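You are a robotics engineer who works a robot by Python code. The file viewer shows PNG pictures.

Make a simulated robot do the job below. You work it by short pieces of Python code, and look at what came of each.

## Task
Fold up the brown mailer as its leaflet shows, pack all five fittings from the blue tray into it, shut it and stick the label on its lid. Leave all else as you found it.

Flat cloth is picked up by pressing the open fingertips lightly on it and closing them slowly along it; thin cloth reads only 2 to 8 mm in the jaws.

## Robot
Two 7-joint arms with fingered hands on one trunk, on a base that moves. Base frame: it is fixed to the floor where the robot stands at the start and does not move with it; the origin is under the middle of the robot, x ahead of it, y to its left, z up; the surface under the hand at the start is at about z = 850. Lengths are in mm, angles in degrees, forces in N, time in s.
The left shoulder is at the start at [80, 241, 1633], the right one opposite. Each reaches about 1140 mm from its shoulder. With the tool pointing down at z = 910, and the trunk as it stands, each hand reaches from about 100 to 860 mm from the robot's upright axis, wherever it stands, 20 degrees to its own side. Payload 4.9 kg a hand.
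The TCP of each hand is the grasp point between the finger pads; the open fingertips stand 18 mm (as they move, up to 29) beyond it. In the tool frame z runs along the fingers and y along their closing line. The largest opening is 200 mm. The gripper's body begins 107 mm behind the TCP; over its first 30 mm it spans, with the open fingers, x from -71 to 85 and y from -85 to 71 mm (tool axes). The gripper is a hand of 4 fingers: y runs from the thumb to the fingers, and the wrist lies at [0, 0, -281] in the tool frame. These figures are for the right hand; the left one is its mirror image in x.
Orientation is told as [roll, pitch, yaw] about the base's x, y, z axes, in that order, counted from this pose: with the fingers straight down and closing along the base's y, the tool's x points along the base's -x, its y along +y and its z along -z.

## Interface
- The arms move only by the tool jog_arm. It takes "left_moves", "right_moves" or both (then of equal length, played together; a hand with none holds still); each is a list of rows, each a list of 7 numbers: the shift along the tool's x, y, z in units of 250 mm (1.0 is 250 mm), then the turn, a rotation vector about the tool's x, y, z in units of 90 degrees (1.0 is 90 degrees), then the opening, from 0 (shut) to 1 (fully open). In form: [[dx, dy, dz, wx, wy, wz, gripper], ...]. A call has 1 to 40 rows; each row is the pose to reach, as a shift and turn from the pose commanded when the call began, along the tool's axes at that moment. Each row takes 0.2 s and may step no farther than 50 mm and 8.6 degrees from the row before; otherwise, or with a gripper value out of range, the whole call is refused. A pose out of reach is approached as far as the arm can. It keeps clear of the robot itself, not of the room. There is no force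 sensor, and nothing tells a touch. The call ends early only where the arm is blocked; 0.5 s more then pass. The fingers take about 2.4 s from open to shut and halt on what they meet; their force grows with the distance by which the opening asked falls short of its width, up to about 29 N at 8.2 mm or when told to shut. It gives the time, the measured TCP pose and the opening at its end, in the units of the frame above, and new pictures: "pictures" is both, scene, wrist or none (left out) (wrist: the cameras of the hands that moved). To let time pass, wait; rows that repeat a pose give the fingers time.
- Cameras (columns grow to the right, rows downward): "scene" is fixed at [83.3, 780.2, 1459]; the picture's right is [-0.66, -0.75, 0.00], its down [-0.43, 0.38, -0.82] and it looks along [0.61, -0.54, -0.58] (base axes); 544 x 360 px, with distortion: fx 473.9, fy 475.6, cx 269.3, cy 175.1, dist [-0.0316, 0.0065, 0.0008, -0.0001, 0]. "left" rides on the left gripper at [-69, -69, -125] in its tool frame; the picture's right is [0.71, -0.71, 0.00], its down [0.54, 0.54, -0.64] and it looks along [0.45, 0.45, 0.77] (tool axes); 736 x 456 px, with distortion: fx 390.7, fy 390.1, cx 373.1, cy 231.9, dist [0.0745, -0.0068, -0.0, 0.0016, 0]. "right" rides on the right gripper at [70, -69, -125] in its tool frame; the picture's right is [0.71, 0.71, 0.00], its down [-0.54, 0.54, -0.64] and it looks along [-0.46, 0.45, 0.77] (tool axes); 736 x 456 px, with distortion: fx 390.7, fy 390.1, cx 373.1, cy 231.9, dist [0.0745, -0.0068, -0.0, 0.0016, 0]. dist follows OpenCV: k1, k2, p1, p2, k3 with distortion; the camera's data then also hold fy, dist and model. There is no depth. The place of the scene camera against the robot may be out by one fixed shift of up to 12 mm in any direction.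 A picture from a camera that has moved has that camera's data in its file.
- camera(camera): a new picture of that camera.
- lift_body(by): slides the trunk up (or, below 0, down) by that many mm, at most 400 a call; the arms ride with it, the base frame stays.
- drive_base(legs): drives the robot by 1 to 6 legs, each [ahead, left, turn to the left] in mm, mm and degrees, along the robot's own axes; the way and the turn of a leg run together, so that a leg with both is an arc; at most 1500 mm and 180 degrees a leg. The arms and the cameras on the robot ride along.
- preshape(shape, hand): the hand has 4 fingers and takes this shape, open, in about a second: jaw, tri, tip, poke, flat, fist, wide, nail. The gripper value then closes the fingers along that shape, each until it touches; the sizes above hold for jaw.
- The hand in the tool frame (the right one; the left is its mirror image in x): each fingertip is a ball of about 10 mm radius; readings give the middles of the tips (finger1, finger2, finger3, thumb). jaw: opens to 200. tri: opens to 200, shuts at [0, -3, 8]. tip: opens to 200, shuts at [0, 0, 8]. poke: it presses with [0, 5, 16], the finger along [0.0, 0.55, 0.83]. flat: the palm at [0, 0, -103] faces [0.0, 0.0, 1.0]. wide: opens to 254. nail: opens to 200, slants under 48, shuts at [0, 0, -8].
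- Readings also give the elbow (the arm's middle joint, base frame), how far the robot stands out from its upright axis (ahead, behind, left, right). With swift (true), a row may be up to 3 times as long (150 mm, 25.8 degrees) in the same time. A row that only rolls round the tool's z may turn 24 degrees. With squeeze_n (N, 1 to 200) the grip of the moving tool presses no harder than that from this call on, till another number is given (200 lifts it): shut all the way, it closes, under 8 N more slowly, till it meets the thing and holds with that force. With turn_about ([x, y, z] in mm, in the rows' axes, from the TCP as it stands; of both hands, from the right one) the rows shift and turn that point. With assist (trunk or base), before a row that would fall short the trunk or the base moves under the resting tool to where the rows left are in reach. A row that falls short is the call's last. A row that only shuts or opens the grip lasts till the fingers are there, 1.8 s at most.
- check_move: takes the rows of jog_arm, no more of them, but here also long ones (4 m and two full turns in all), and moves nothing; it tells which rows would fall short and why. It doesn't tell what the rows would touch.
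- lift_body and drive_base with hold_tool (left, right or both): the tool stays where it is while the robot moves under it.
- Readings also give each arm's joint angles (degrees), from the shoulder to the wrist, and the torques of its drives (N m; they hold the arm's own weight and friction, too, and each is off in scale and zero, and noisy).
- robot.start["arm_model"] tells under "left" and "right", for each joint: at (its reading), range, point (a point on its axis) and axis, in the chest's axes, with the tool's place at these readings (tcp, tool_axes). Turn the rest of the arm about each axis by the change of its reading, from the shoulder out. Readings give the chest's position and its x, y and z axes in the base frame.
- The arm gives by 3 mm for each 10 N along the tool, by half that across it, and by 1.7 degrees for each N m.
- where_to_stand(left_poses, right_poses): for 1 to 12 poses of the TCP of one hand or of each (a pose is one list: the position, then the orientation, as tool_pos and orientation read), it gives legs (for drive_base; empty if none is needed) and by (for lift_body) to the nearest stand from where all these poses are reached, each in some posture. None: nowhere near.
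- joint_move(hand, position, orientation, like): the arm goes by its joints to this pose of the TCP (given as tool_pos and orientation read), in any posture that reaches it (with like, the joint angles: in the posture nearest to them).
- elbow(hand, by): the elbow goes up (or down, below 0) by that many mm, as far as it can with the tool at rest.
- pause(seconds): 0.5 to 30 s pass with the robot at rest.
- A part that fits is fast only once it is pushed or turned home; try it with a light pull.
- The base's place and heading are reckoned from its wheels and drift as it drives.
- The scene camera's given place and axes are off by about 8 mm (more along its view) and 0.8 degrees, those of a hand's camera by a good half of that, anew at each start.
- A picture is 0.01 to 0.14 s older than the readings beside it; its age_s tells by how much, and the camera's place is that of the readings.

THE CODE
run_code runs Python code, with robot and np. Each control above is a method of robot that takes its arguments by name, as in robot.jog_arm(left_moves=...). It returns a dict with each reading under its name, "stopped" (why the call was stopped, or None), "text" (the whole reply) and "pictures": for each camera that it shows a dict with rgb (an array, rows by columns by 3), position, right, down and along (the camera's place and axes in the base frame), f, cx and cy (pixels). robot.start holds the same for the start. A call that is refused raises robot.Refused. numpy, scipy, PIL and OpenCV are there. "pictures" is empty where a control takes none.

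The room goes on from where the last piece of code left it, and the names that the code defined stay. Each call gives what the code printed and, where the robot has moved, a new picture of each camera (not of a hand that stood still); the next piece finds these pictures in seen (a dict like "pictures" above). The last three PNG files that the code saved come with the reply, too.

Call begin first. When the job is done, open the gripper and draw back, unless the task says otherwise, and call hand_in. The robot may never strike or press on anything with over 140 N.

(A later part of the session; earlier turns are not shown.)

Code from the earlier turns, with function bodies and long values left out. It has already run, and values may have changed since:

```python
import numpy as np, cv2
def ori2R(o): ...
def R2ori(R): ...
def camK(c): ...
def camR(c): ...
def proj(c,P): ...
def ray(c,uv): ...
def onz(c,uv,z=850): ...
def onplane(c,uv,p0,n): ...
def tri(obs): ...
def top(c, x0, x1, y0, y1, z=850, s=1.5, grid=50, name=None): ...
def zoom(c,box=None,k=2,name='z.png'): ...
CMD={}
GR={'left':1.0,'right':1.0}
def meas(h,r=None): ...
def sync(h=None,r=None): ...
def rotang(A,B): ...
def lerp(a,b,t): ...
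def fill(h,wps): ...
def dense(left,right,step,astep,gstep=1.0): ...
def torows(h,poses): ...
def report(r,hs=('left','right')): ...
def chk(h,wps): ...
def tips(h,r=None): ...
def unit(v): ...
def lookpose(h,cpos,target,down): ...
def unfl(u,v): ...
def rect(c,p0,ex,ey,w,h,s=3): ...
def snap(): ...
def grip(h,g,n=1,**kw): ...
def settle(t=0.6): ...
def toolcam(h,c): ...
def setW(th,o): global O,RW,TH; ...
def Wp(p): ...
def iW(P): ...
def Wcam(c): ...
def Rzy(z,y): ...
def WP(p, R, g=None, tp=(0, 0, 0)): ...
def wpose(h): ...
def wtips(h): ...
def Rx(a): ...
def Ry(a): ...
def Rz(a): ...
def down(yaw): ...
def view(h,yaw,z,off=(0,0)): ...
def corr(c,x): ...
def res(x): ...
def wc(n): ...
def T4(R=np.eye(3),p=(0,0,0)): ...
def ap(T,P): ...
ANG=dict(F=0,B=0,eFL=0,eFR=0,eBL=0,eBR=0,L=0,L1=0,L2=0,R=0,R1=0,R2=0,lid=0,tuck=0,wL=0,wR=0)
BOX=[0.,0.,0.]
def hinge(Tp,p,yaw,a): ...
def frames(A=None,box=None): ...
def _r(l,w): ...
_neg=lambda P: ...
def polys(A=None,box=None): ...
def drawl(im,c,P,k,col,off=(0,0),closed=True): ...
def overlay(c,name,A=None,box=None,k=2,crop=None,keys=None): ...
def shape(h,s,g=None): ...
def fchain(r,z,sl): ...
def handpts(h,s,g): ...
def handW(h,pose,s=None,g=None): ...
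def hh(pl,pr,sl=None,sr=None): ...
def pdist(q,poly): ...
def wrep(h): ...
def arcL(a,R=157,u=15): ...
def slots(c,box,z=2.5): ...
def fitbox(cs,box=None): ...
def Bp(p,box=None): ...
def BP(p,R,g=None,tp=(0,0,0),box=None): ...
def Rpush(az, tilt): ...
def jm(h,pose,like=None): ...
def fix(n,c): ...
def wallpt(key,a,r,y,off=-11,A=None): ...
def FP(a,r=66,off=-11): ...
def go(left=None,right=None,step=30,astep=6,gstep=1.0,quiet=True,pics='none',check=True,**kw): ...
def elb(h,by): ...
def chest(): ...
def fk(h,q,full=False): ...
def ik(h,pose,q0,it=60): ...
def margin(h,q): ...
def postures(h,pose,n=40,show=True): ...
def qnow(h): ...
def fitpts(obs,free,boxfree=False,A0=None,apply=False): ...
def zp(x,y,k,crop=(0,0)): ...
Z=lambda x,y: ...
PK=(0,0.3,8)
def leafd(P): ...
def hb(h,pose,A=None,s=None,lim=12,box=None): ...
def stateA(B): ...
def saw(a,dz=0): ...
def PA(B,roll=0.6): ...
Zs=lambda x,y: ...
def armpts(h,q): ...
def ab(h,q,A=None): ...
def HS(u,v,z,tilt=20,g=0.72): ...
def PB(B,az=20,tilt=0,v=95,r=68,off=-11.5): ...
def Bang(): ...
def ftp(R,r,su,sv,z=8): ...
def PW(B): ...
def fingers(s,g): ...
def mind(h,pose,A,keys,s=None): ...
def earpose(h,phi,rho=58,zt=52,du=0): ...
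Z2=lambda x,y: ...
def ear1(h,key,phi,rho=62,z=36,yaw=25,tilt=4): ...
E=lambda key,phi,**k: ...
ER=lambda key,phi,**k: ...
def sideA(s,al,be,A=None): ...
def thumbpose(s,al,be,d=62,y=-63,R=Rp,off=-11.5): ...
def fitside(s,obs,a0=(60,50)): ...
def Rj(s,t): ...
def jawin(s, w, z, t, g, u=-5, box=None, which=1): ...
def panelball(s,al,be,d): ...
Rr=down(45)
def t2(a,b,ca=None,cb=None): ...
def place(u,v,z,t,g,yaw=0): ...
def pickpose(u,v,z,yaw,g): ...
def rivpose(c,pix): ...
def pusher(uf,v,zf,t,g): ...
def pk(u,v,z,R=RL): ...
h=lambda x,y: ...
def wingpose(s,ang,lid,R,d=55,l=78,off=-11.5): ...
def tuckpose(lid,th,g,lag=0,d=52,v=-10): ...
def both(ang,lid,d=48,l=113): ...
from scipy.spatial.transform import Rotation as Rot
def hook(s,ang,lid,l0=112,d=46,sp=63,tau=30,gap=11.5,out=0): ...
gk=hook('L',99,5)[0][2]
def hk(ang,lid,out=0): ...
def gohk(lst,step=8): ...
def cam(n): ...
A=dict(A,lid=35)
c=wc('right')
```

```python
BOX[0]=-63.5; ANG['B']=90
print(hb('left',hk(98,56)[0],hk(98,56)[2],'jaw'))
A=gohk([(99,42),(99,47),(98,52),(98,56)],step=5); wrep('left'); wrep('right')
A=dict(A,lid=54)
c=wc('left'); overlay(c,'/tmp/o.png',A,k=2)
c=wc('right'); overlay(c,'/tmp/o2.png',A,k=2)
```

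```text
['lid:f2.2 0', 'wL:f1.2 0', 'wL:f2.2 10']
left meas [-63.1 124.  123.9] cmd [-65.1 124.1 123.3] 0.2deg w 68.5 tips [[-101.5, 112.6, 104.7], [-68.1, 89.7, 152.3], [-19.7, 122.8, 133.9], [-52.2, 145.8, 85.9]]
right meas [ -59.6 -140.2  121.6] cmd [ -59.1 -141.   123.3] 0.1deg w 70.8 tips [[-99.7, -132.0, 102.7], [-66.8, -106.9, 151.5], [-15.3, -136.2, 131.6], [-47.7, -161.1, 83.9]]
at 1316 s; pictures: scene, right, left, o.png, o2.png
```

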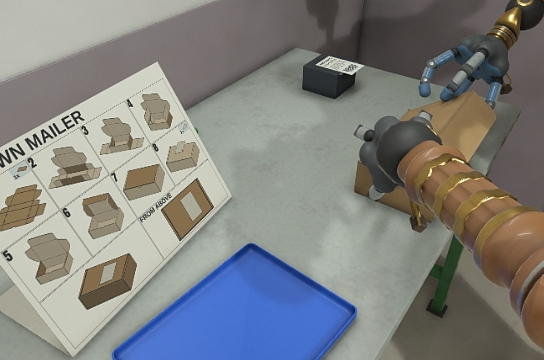

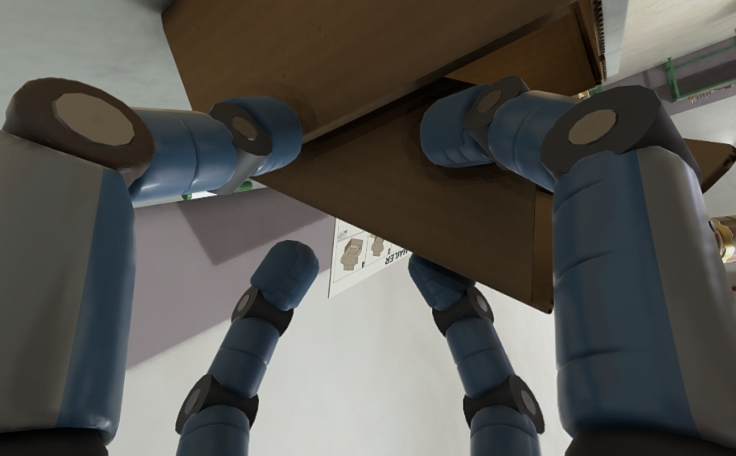

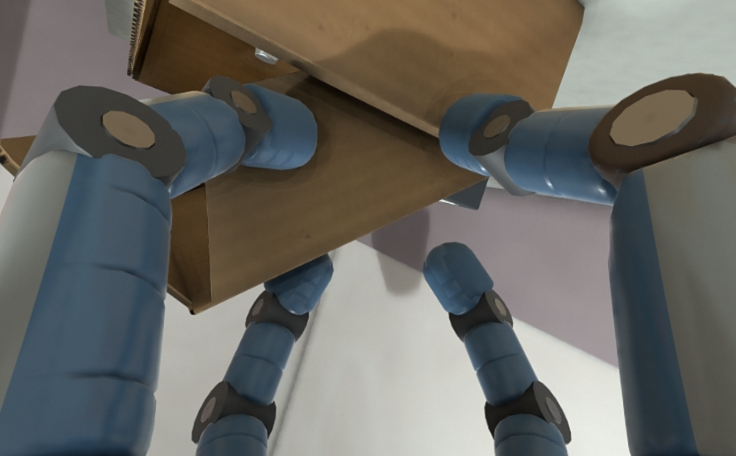

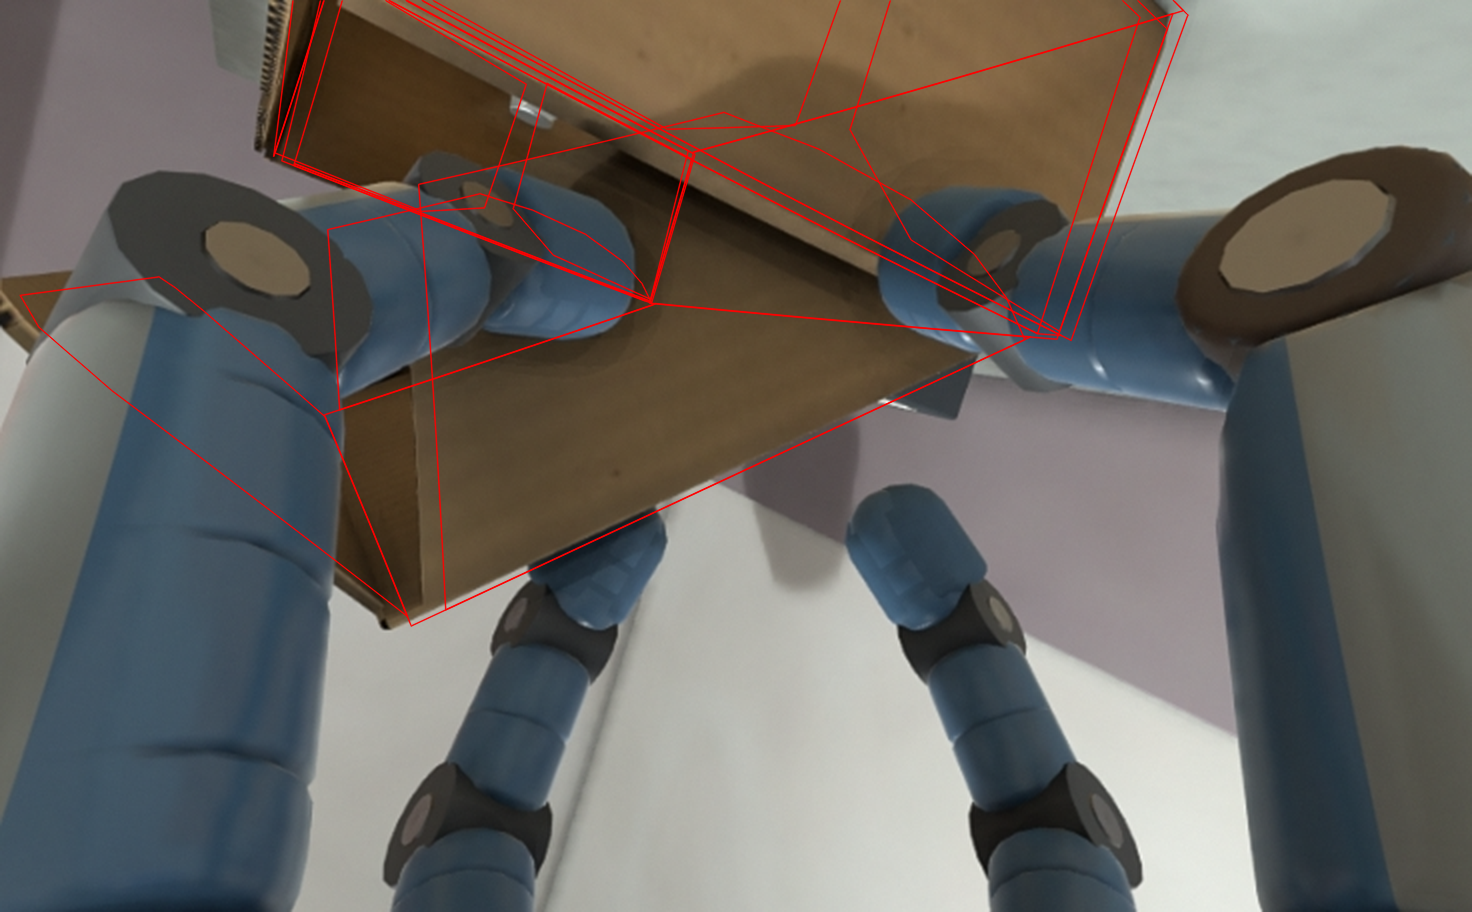

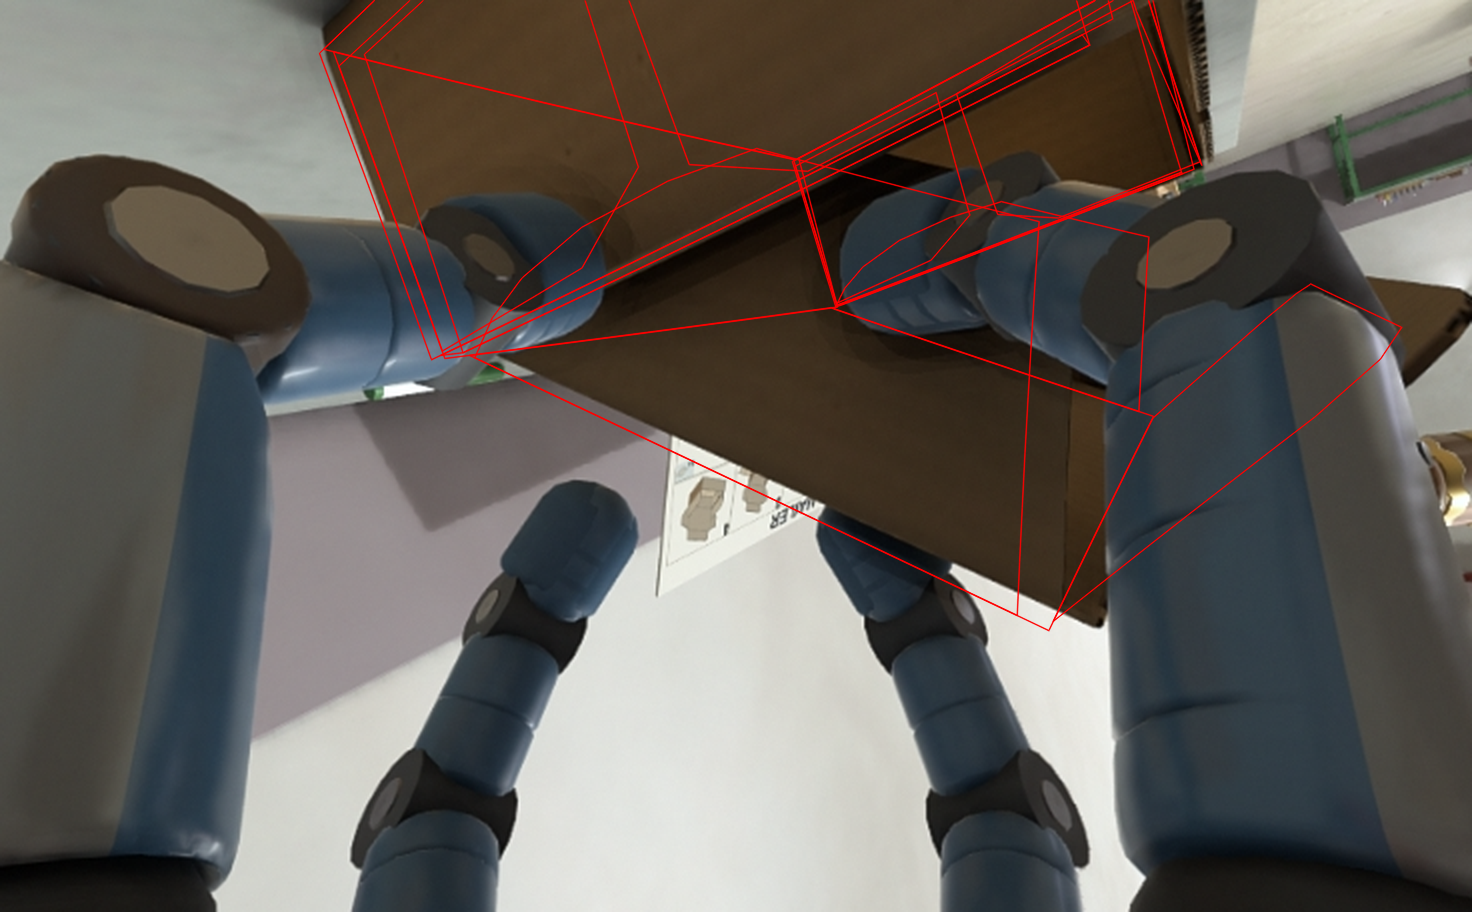

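```python
A=gohk([(98,56,8)],step=4)
qr=[hk(98,56,25)[1],hk(98,55,110)[1]]
go(right=qr,step=12); settle(.5)
go(right=[BP([-10,-330,200],Rx(10)@Rr,0.6)]); grip('right',1.0); settle(.8)
ANG.update(lid=54,wL=91,wR=91)
c=wc('right'); overlay(c,'/tmp/o2.png',k=3,crop=(150,150,600,456))
```

```text
at 1326 s; pictures: scene, right, left, o2.png
```

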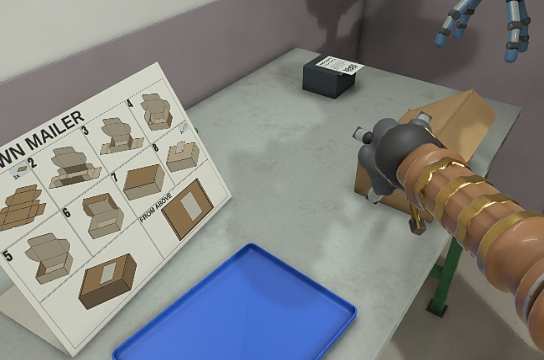

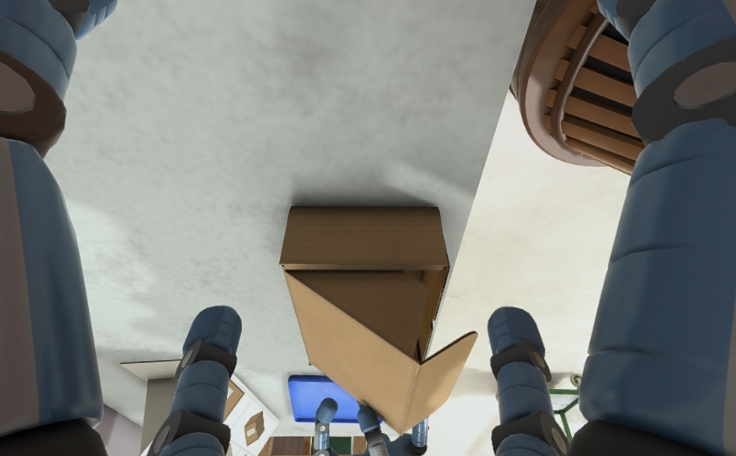

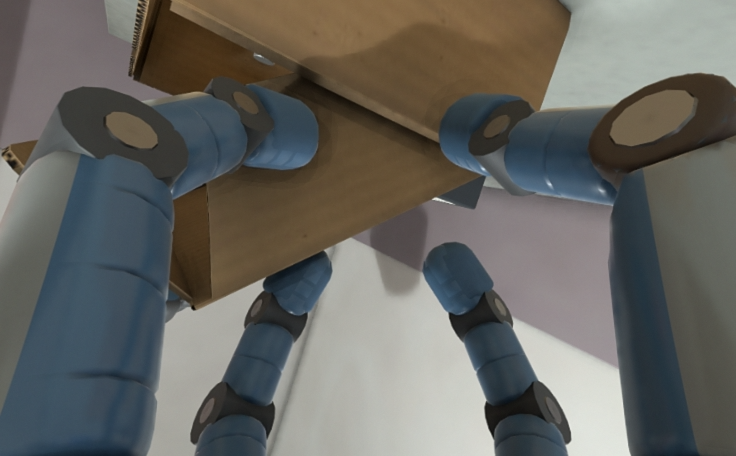

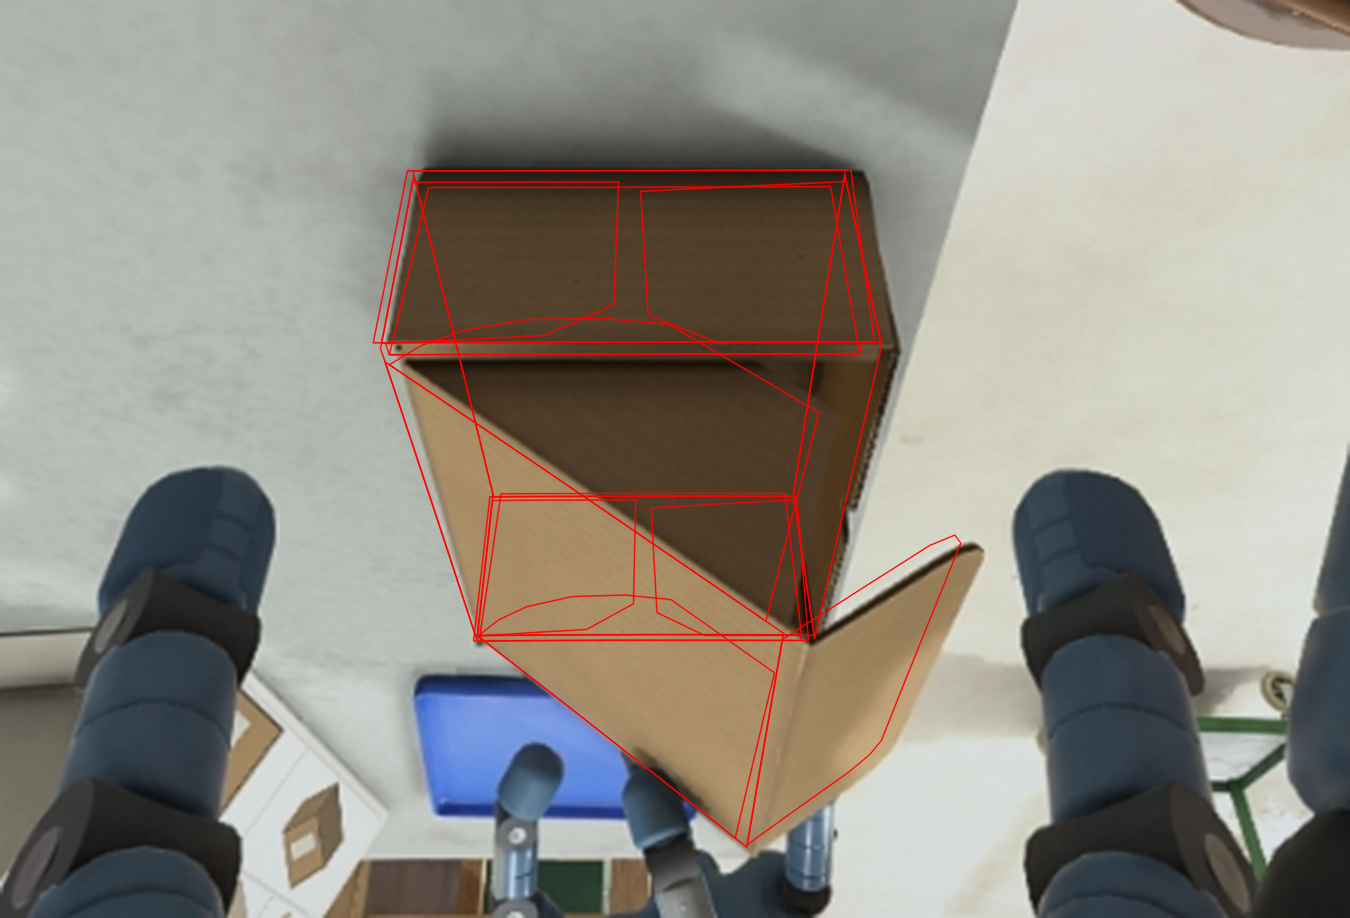

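```python
c=wc('right'); hp=lambda x,y:np.array([x,y])/3+[150,150]-0.33
obs=[(c,'R',(0,82.5,-1.3),hp(419,170)),(c,'R',(0,-82.5,-1.3),hp(866,172)),(c,'R',(78.5,82.5,-1.3),hp(391,344)),(c,'R',(78.5,-82.5,-1.3),hp(897,347)),(c,'L',(78.5,-82),hp(479,642)),(c,'lid',(160,-117.5,-1.3),hp(808,643)),(c,'lid',(160,117.5,-1.3),hp(754,853)),(c,'tuck',(70,-103),hp(982,551))]
fitpts(obs,['lid','tuck'],boxfree=True,apply=True); print(BOX)
overlay(c,'/tmp/o2.png',k=3,crop=(150,150,600,456))
```

```text
{'lid': np.float64(54.0), 'tuck': np.float64(65.6)} [-68.   -6.3   0.4] res 2.1
[np.float64(-67.97960725074805), np.float64(-6.2978550483177), np.float64(0.42774297440743664)]
at 1326 s; pictures: o2.png
```

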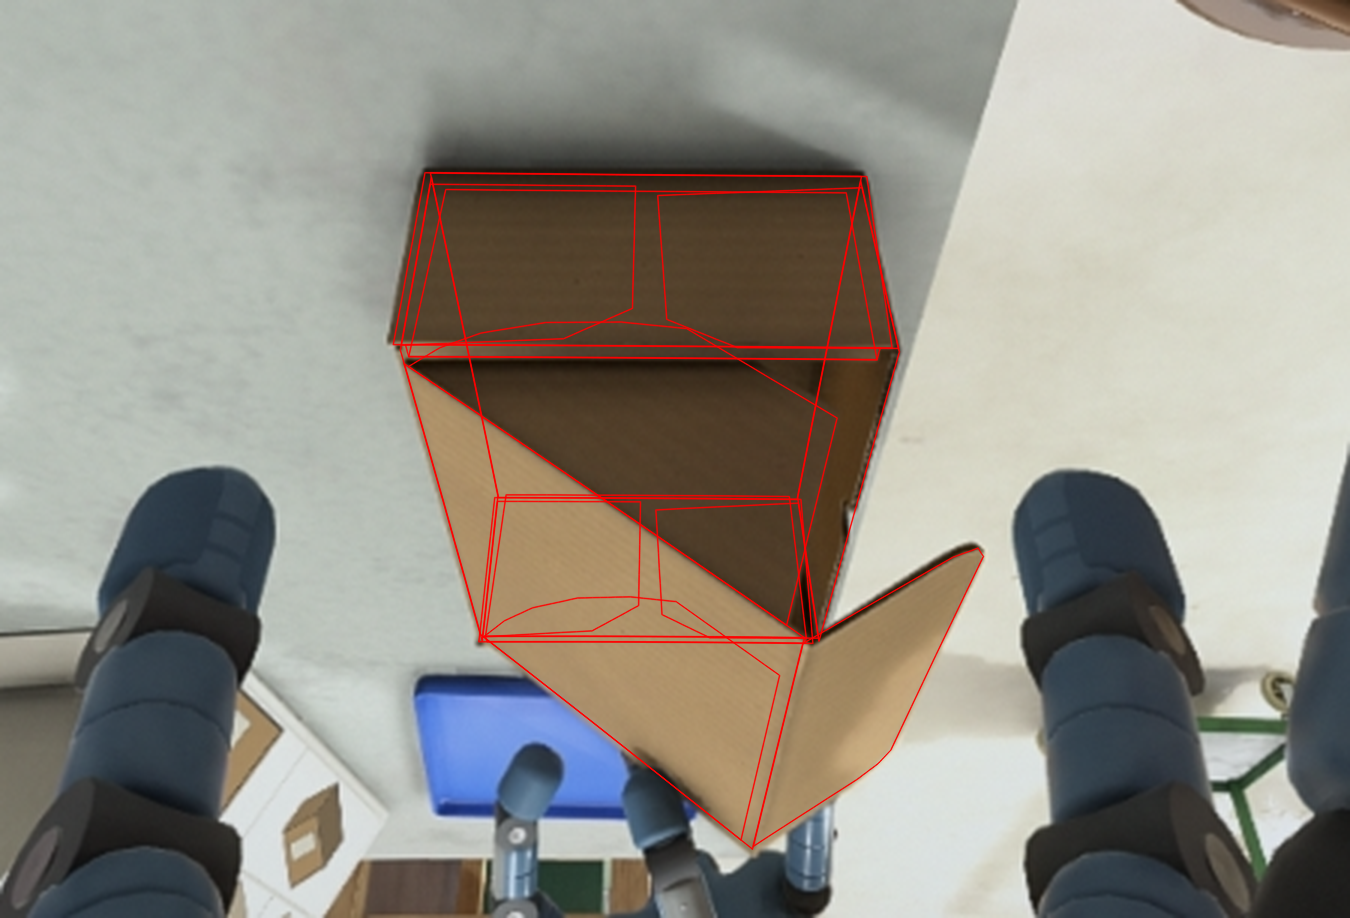

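```python
BOX[:]=[float(x) for x in BOX]
settle(.5); wrep('left')
Tl=frames()['lid']; tipsL=np.array(wtips('left')); rb=tipsL[1]
print('rear ball in lid frame',Tl[:3,:3].T@(rb-Tl[:3,3]))
# current command in W
pL=iW(CMD['left'][0]); RLw=RW.T@CMD['left'][1]
chkq=WP(pL,RLw,GR['left']); print(np.abs(chkq[0]-CMD['left'][0]).max(),np.abs(chkq[1]-CMD['left'][1]).max())
def rotabout(p,R,o,ax,deg):
    M=Rot.from_rotvec(np.radians(deg)*np.array(ax)/np.linalg.norm(ax)).as_matrix(); return o+M@(p-o),M@R
ex,ey,ez=Tl[:3,:3].T
def lidL(lid,sw=22,inb=0):
    p,R=rotabout(pL,RLw,rb,ex,-sw); p=p-ey*inb
    p,R=rotabout(p,R,Tl[:3,3],ey,-(lid-54)); return WP(p,R,GR['left'])
for l in (54,60,70,80,90):
    q=lidL(l,inb=10); print(l,hb('left',q,dict(ANG,lid=l,tuck=100),'jaw'))
print(robot.check_move(left_moves=torows('left',[lidL(54,10),lidL(54,22,10)]+[lidL(l,inb=10) for l in (60,70,80,90)]))['text'].split('\n')[0])
RtR=Rz(BOX[2])@Rpush(10,42)
def tkp(lid,th,d=45,v=0,off=-11):
    A=dict(ANG,lid=lid,tuck=th); p=ap(frames(A)['tuck'],[d,v,off]); return WP(p,RtR,1.0,PK),A,p
TS=[(54,60),(54,66),(56,80),(58,95),(60,106),(64,106),(68,105)]
for l,t in TS:
    q,A,p=tkp(l,t); print(l,t,p.round(0),hb('right',q,A,'poke'),hh(lidL(l,inb=10),q,'jaw','poke'))
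preT=[WP([-150,-200,220],Rpush(40,30),1.0,PK),WP([-175,-60,200],Rpush(20,40),1.0,PK),tkp(54,66,off=-35)[0]]
print(robot.check_move(right_moves=torows('right',preT+[tkp(*x)[0] for x in TS]))['text'].split('\n')[0])
```

```text
left meas [-64.7 129.9 124.3] cmd [-65.3 132.1 123.3] 0.2deg w 69.1 tips [[-103.9, 118.6, 105.8], [-69.7, 95.6, 152.8], [-21.3, 128.8, 134.3], [-53.8, 151.6, 86.2]]
rear ball in lid frame [108.79 101.94 -10.29]
2.842170943040401e-14 1.1102230246251565e-16
54 ['lid:f2.2 -1', 'wL:f1.2 10']
60 ['lid:f2.2 -1', 'wL:f1.2 10']
70 ['eFL:f1.2 2', 'L:f1.2 -1', 'L1:f1.2 -1', 'L2:f1.2 6', 'lid:f2.2 -1', 'wL:f1.2 10']
80 ['eFL:f1.2 1', 'L:f1.2 -2', 'L1:f1.2 7', 'L2:f1.2 5', 'lid:f2.2 -1', 'wL:f1.2 10']
90 ['eFL:f1.2 1', 'L:f1.2 -2', 'L2:f1.2 5', 'lid:f2.2 -1', 'wL:f1.2 10']
every row is in reach
54 60 [-161.   -7.  166.] ['tuck:f4.2 0'] (96, 'f2.0', 'f2.1')
54 66 [-160.   -7.  161.] ['tuck:f4.2 0'] (95, 'f2.0', 'f2.1')
56 80 [-158.   -7.  145.] ['tuck:f4.2 0'] (91, 'f2.0', 'f2.1')
58 95 [-152.   -7.  130.] ['tuck:f4.2 0'] (86, 'f2.0', 'f2.1')
60 106 [-146.   -7.  119.] ['tuck:f4.2 0'] (84, 'f2.0', 'f2.1')
64 106 [-149.   -7.  108.] ['tuck:f4.2 0'] (82, 'f2.0', 'f2.1')
68 105 [-151.   -7.   97.] ['F:f4.2 6', 'tuck:f4.2 0'] (81, 'f2.1', 'f1.1')
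right hand would fall short: row 2, 3, 4, 5, 6, 7, 8, 9, 10 (row 2: joint 5, 7 at its end (1 is at the shoulder); short by 62.0 mm and 10.0 degrees; another posture of the arm reaches the last pose; with assist the robot looks for a place from which the rows are in reach)
at 1326 s; pictures: scene
```

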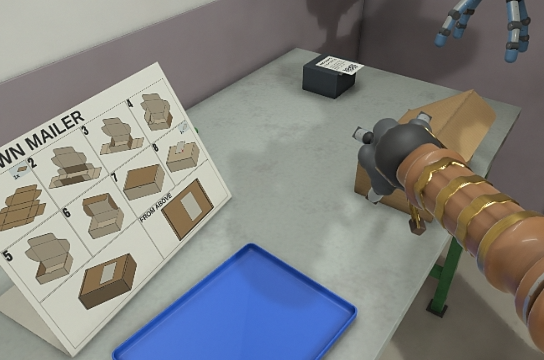

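```python
for l in (54,70,80,90):
    q=lidL(l,34,8); print(l,hb('left',q,dict(ANG,lid=l,tuck=100),'jaw'))
print(robot.check_move(left_moves=torows('left',[lidL(54,15),lidL(54,34,8)]+[lidL(l,34,8) for l in (60,70,80,90)]))['text'].split('\n')[0])
RtR=Rz(BOX[2]+10)@Ry(-52)@Rr
for l,t in TS:
    q,A,p=tkp(l,t); print(l,t,p.round(0),hb('right',q,A,'poke'),hh(lidL(l,34,8),q,'jaw','poke'))
preT=[WP([-150,-200,200],Rz(10)@Ry(-20)@Rr,1.0,PK),WP([-175,-60,195],Rz(10)@Ry(-45)@Rr,1.0,PK),tkp(54,66,off=-30)[0]]
for q in preT: print(hb('right',q,None,'poke'))
print(robot.check_move(right_moves=torows('right',preT+[tkp(*x)[0] for x in TS]))['text'].split('\n')[0])
```

```text
54 ['lid:f2.2 0']
70 ['lid:f2.2 0']
80 ['eFL:f1.2 11', 'L:f1.2 9', 'L1:f1.2 10', 'lid:f2.2 0']
90 ['eFL:f1.2 11', 'L:f1.2 9', 'lid:f2.2 0']
every row is in reach
54 60 [-161.   -7.  166.] ['tuck:f4.2 0'] (82, 'f2.0', 'f3.1')
54 66 [-160.   -7.  161.] ['tuck:f4.2 0'] (80, 'f2.0', 'f3.1')
56 80 [-158.   -7.  145.] ['tuck:f4.2 0'] (74, 'f2.0', 'f3.1')
58 95 [-152.   -7.  130.] ['tuck:f4.2 0'] (65, 'f2.0', 'f3.1')
60 106 [-146.   -7.  119.] ['tuck:f4.2 0'] (55, 'f2.0', 'f3.1')
64 106 [-149.   -7.  108.] ['tuck:f4.2 0'] (50, 'f2.0', 'f3.0')
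68 105 [-151.   -7.   97.] ['F:f4.2 6', 'tuck:f4.2 0'] (45, 'f2.0', 'f3.0')
[]
[]
[]
right hand would fall short: row 3, 4, 5, 6, 7, 8, 9, 10 (row 3: joint 5, 7 at its end (1 is at the shoulder); short by 18.0 mm and 3.0 degrees; another posture of the arm reaches the last pose; with assist the robot looks for a place from which the rows are in reach)
at 1326 s; pictures: scene
```

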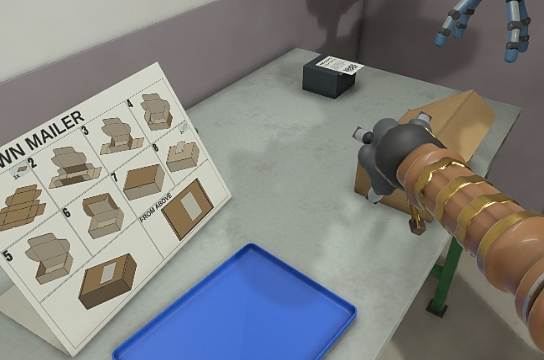

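```python
print(qnow('right'))
for az,t,roll in [(0,35,45),(10,35,45),(25,38,45),(35,45,45),(-15,35,45),(0,35,135),(20,40,0),(35,45,0),(35,45,-45)]:
    RtR=Rz(az)@Ry(-t)@down(roll)
    preT=[WP([-130,-200,200],Rz(az)@Ry(-15)@down(roll),1.0,PK),WP([-165,-60,195],RtR,1.0,PK),tkp(54,66,off=-30)[0]]
    tx=robot.check_move(right_moves=torows('right',preT+[tkp(*x)[0] for x in TS]))['text'].split('\n')[0]
    q,A,p=tkp(68,105); q2,A2,_=tkp(60,106)
    print(az,t,roll,tx[:110],hb('right',q,A,'poke'),hb('right',q2,A2,'poke'),hh(lidL(68,34,8),q,'jaw','poke'))
```

```text
[  52.3  108.3 -125.   101.6  -65.2   47.7   76. ]
0 35 45 every row is in reach ['F:f4.2 6', 'lid:f3.2 7', 'tuck:f3.2 7', 'tuck:f4.2 0'] ['lid:f3.1 11', 'tuck:f3.1 11', 'tuck:f4.2 0'] (14, 'f2.0', 'f3.0')
10 35 45 every row is in reach ['F:f4.2 6', 'lid:f3.1 10', 'lid:f4.1 10', 'tuck:f3.1 10', 'tuck:f4.2 0'] ['tuck:f4.2 0'] (19, 'f2.0', 'f3.0')
25 38 45 every row is in reach ['F:f4.2 6', 'lid:f4.1 7', 'tuck:f4.2 -1'] ['lid:f4.1 12', 'tuck:f4.2 -1'] (39, 'f2.0', 'f3.0')
35 45 45 right hand would fall short: row 6, 7, 8, 9, 10 (row 6: joint 5 at its end (1 is at the shoulder); short by 8. ['F:f4.2 6', 'lid:f4.1 8', 'tuck:f4.2 -1'] ['tuck:f4.2 -1'] (62, 'f2.0', 'f3.1')
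-15 35 45 every row is in reach ['F:f4.2 6', 'lid:f3.2 3', 'tuck:f3.2 3', 'tuck:f4.2 0'] ['lid:f3.2 7', 'tuck:f3.2 7', 'tuck:f4.2 0'] (17, 'f2.0', 'f3.0')
0 35 135 every row is in reach ['F:f4.2 6', 'lid:f1.2 7', 'tuck:f1.2 7', 'tuck:f4.2 0'] ['lid:f1.1 11', 'tuck:f1.1 11', 'tuck:f4.2 0'] (63, 'f2.0', 'f4.0')
20 40 0 right hand would fall short: row 10 (row 10: joint 5, 7 at its end (1 is at the shoulder); short by 13.0 mm an ['F:f4.2 6', 'lid:f3.2 12', 'tuck:f3.2 12', 'tuck:f4.2 0'] ['tuck:f4.2 0'] (70, 'f2.0', 'f3.1')
35 45 0 right hand would fall short: row 6, 7, 8, 9, 10 (row 6: joint 5 at its end (1 is at the shoulder); short by 7. ['F:f4.2 6', 'tuck:f4.2 0'] ['tuck:f4.2 0'] (70, 'f2.0', 'f3.1')
35 45 -45 right hand would fall short: row 9, 10 (row 9: joint 5, 7 at its end (1 is at the shoulder); short by 13.0 mm  ['F:f4.2 6', 'lid:f3.2 1', 'tuck:f3.2 1', 'tuck:f4.2 0'] ['lid:f3.2 6', 'tuck:f3.2 6', 'tuck:f4.2 0'] (62, 'f2.0', 'f2.1')
at 1326 s; pictures: scene
```

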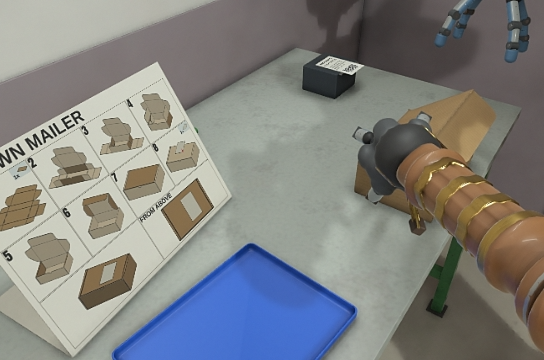

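```python
RtR=Rz(15)@Ry(-38)@Rr
def tkp(lid,th,d=45,v=-15,off=-11):
    A=dict(ANG,lid=lid,tuck=th); p=ap(frames(A)['tuck'],[d,v,off]); return WP(p,RtR,1.0,PK),A,p
for l,t in [(54,66),(60,106),(68,105)]:
    q,A,p=tkp(l,t); print(hb('right',q,A,'poke'),hh(lidL(l,34,8),q,'jaw','poke'))
go(left=[lidL(54,10,0),lidL(54,22,2),lidL(54,34,6)],step=5,astep=4); settle(.5); wrep('left')
shape('right','poke',1.0)
preT=[WP([-130,-200,210],Rz(15)@Ry(-15)@Rr,1.0,PK),WP([-165,-60,200],RtR,1.0,PK),tkp(54,66,off=-24)[0]]
go(right=preT,step=20); settle(.5); wrep('right')
c=wc('right'); overlay(c,'/tmp/o2.png',k=2)
c=wc('left'); overlay(c,'/tmp/o.png',k=2)
```

```text
['tuck:f4.2 0'] (75, 'f2.0', 'f3.1')
['tuck:f4.2 0'] (47, 'f2.0', 'f3.0')
['F:f4.2 6', 'lid:f4.1 10', 'tuck:f4.2 0'] (39, 'f2.0', 'f3.0')
left meas [-50.6 130.8 144.3] cmd [-51.2 131.8 142.7] 0.4deg w 68.8 tips [[-89.3, 142.2, 125.2], [-69.1, 91.7, 154.6], [-10.8, 111.2, 149.0], [-30.4, 162.6, 119.4]]
right meas [-171.5  -24.7  176.2] cmd [-171.   -23.5  178.7] 0.3deg w 0.0 tips [[-205.9, -58.2, 191.5], [-219.0, -12.7, 191.7], [-182.5, -3.0, 222.3], [-167.4, -23.3, 170.0]]
at 1337 s; pictures: scene, right, left, o2.png, o.png
```

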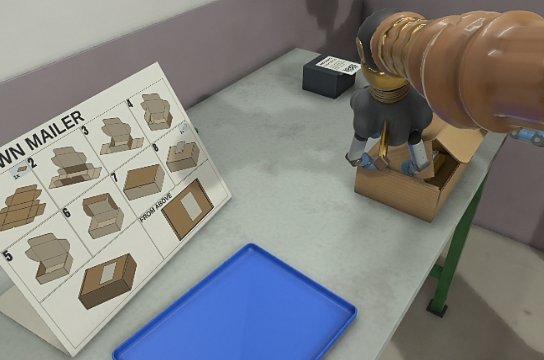

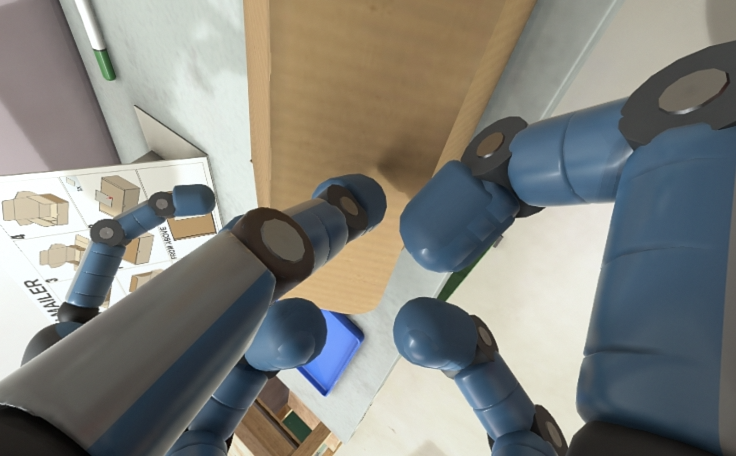

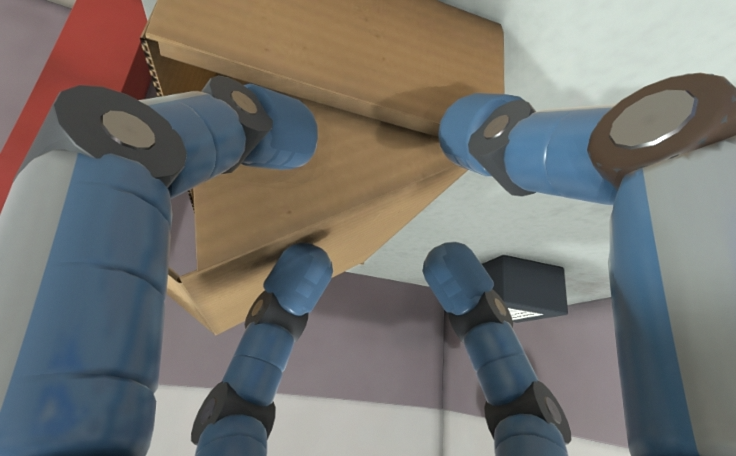

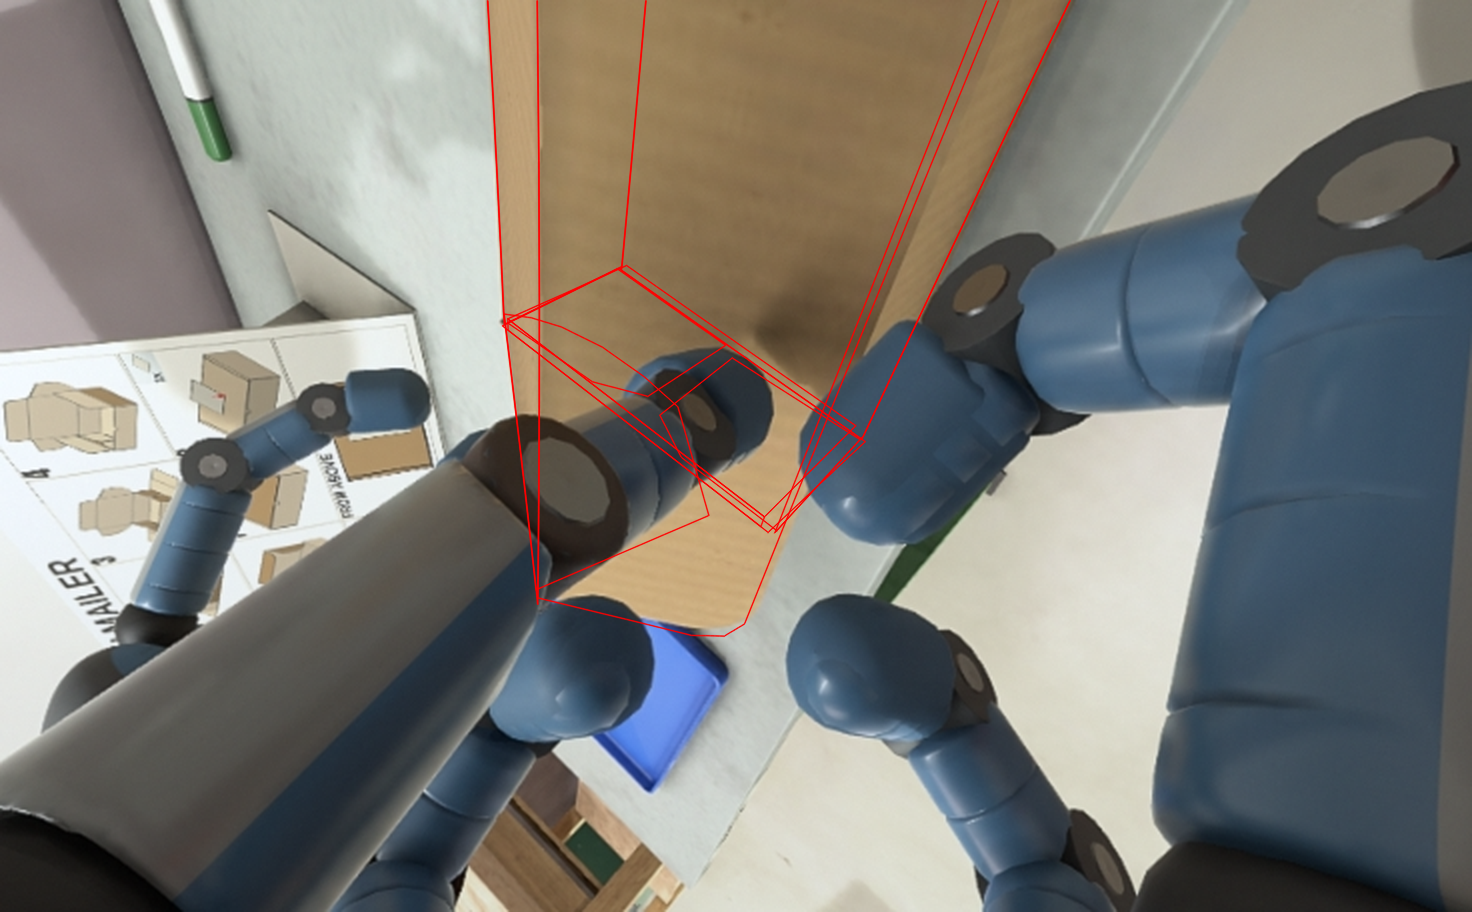

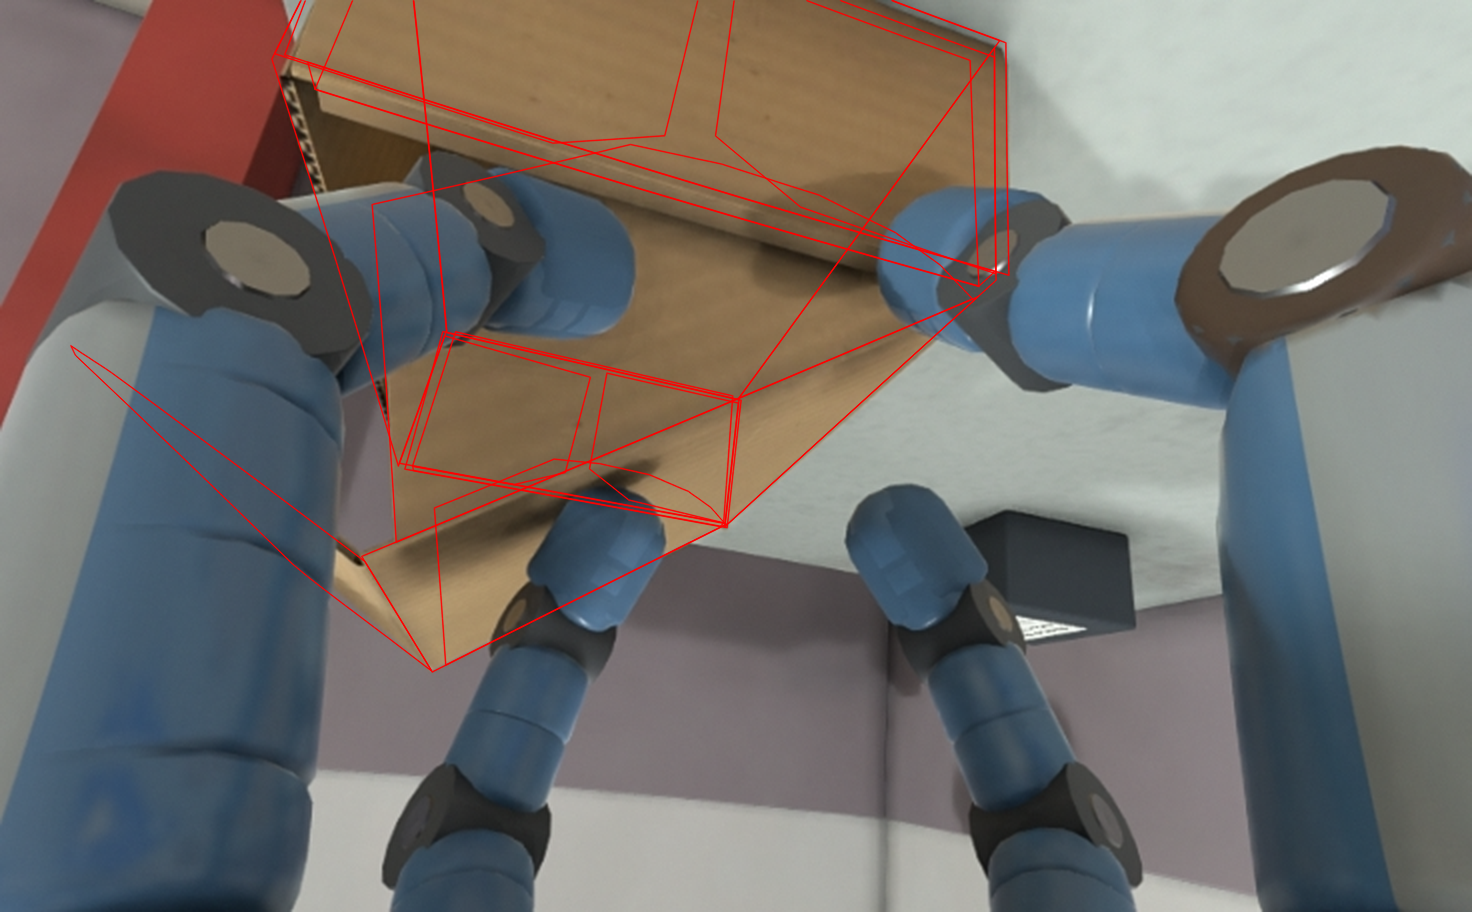

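```python
TS=[(54,66),(55,73),(56,80),(57,88),(58,95),(59,101),(60,106)]
go(left=[lidL(l,34,6) for l,t in TS],right=[tkp(l,t)[0] for l,t in TS],step=5); settle(.5); wrep('right'); wrep('left')
A=dict(ANG,lid=60,tuck=106)
c=wc('right'); overlay(c,'/tmp/o2.png',A,k=2)
c=wc('left'); overlay(c,'/tmp/o.png',A,k=2)
cs=wc('scene'); overlay(cs,'/tmp/o3.png',A,k=6,crop=(340,80,520,240))
```

```text
right meas [-152.8  -23.   122.1] cmd [-150.7  -23.3  125.4] 0.3deg w 0.0 tips [[-187.2, -56.4, 137.4], [-200.3, -10.9, 137.6], [-163.8, -1.3, 168.2], [-146.3, -21.6, 115.1]]
left meas [-57.  130.1 137.8] cmd [-57.4 131.7 135.8] 0.3deg w 68.9 tips [[-93.5, 141.6, 114.8], [-76.8, 90.4, 146.4], [-18.0, 110.3, 146.5], [-34.2, 161.8, 115.2]]
at 1341 s; pictures: scene, right, left, o2.png, o.png, o3.png
```

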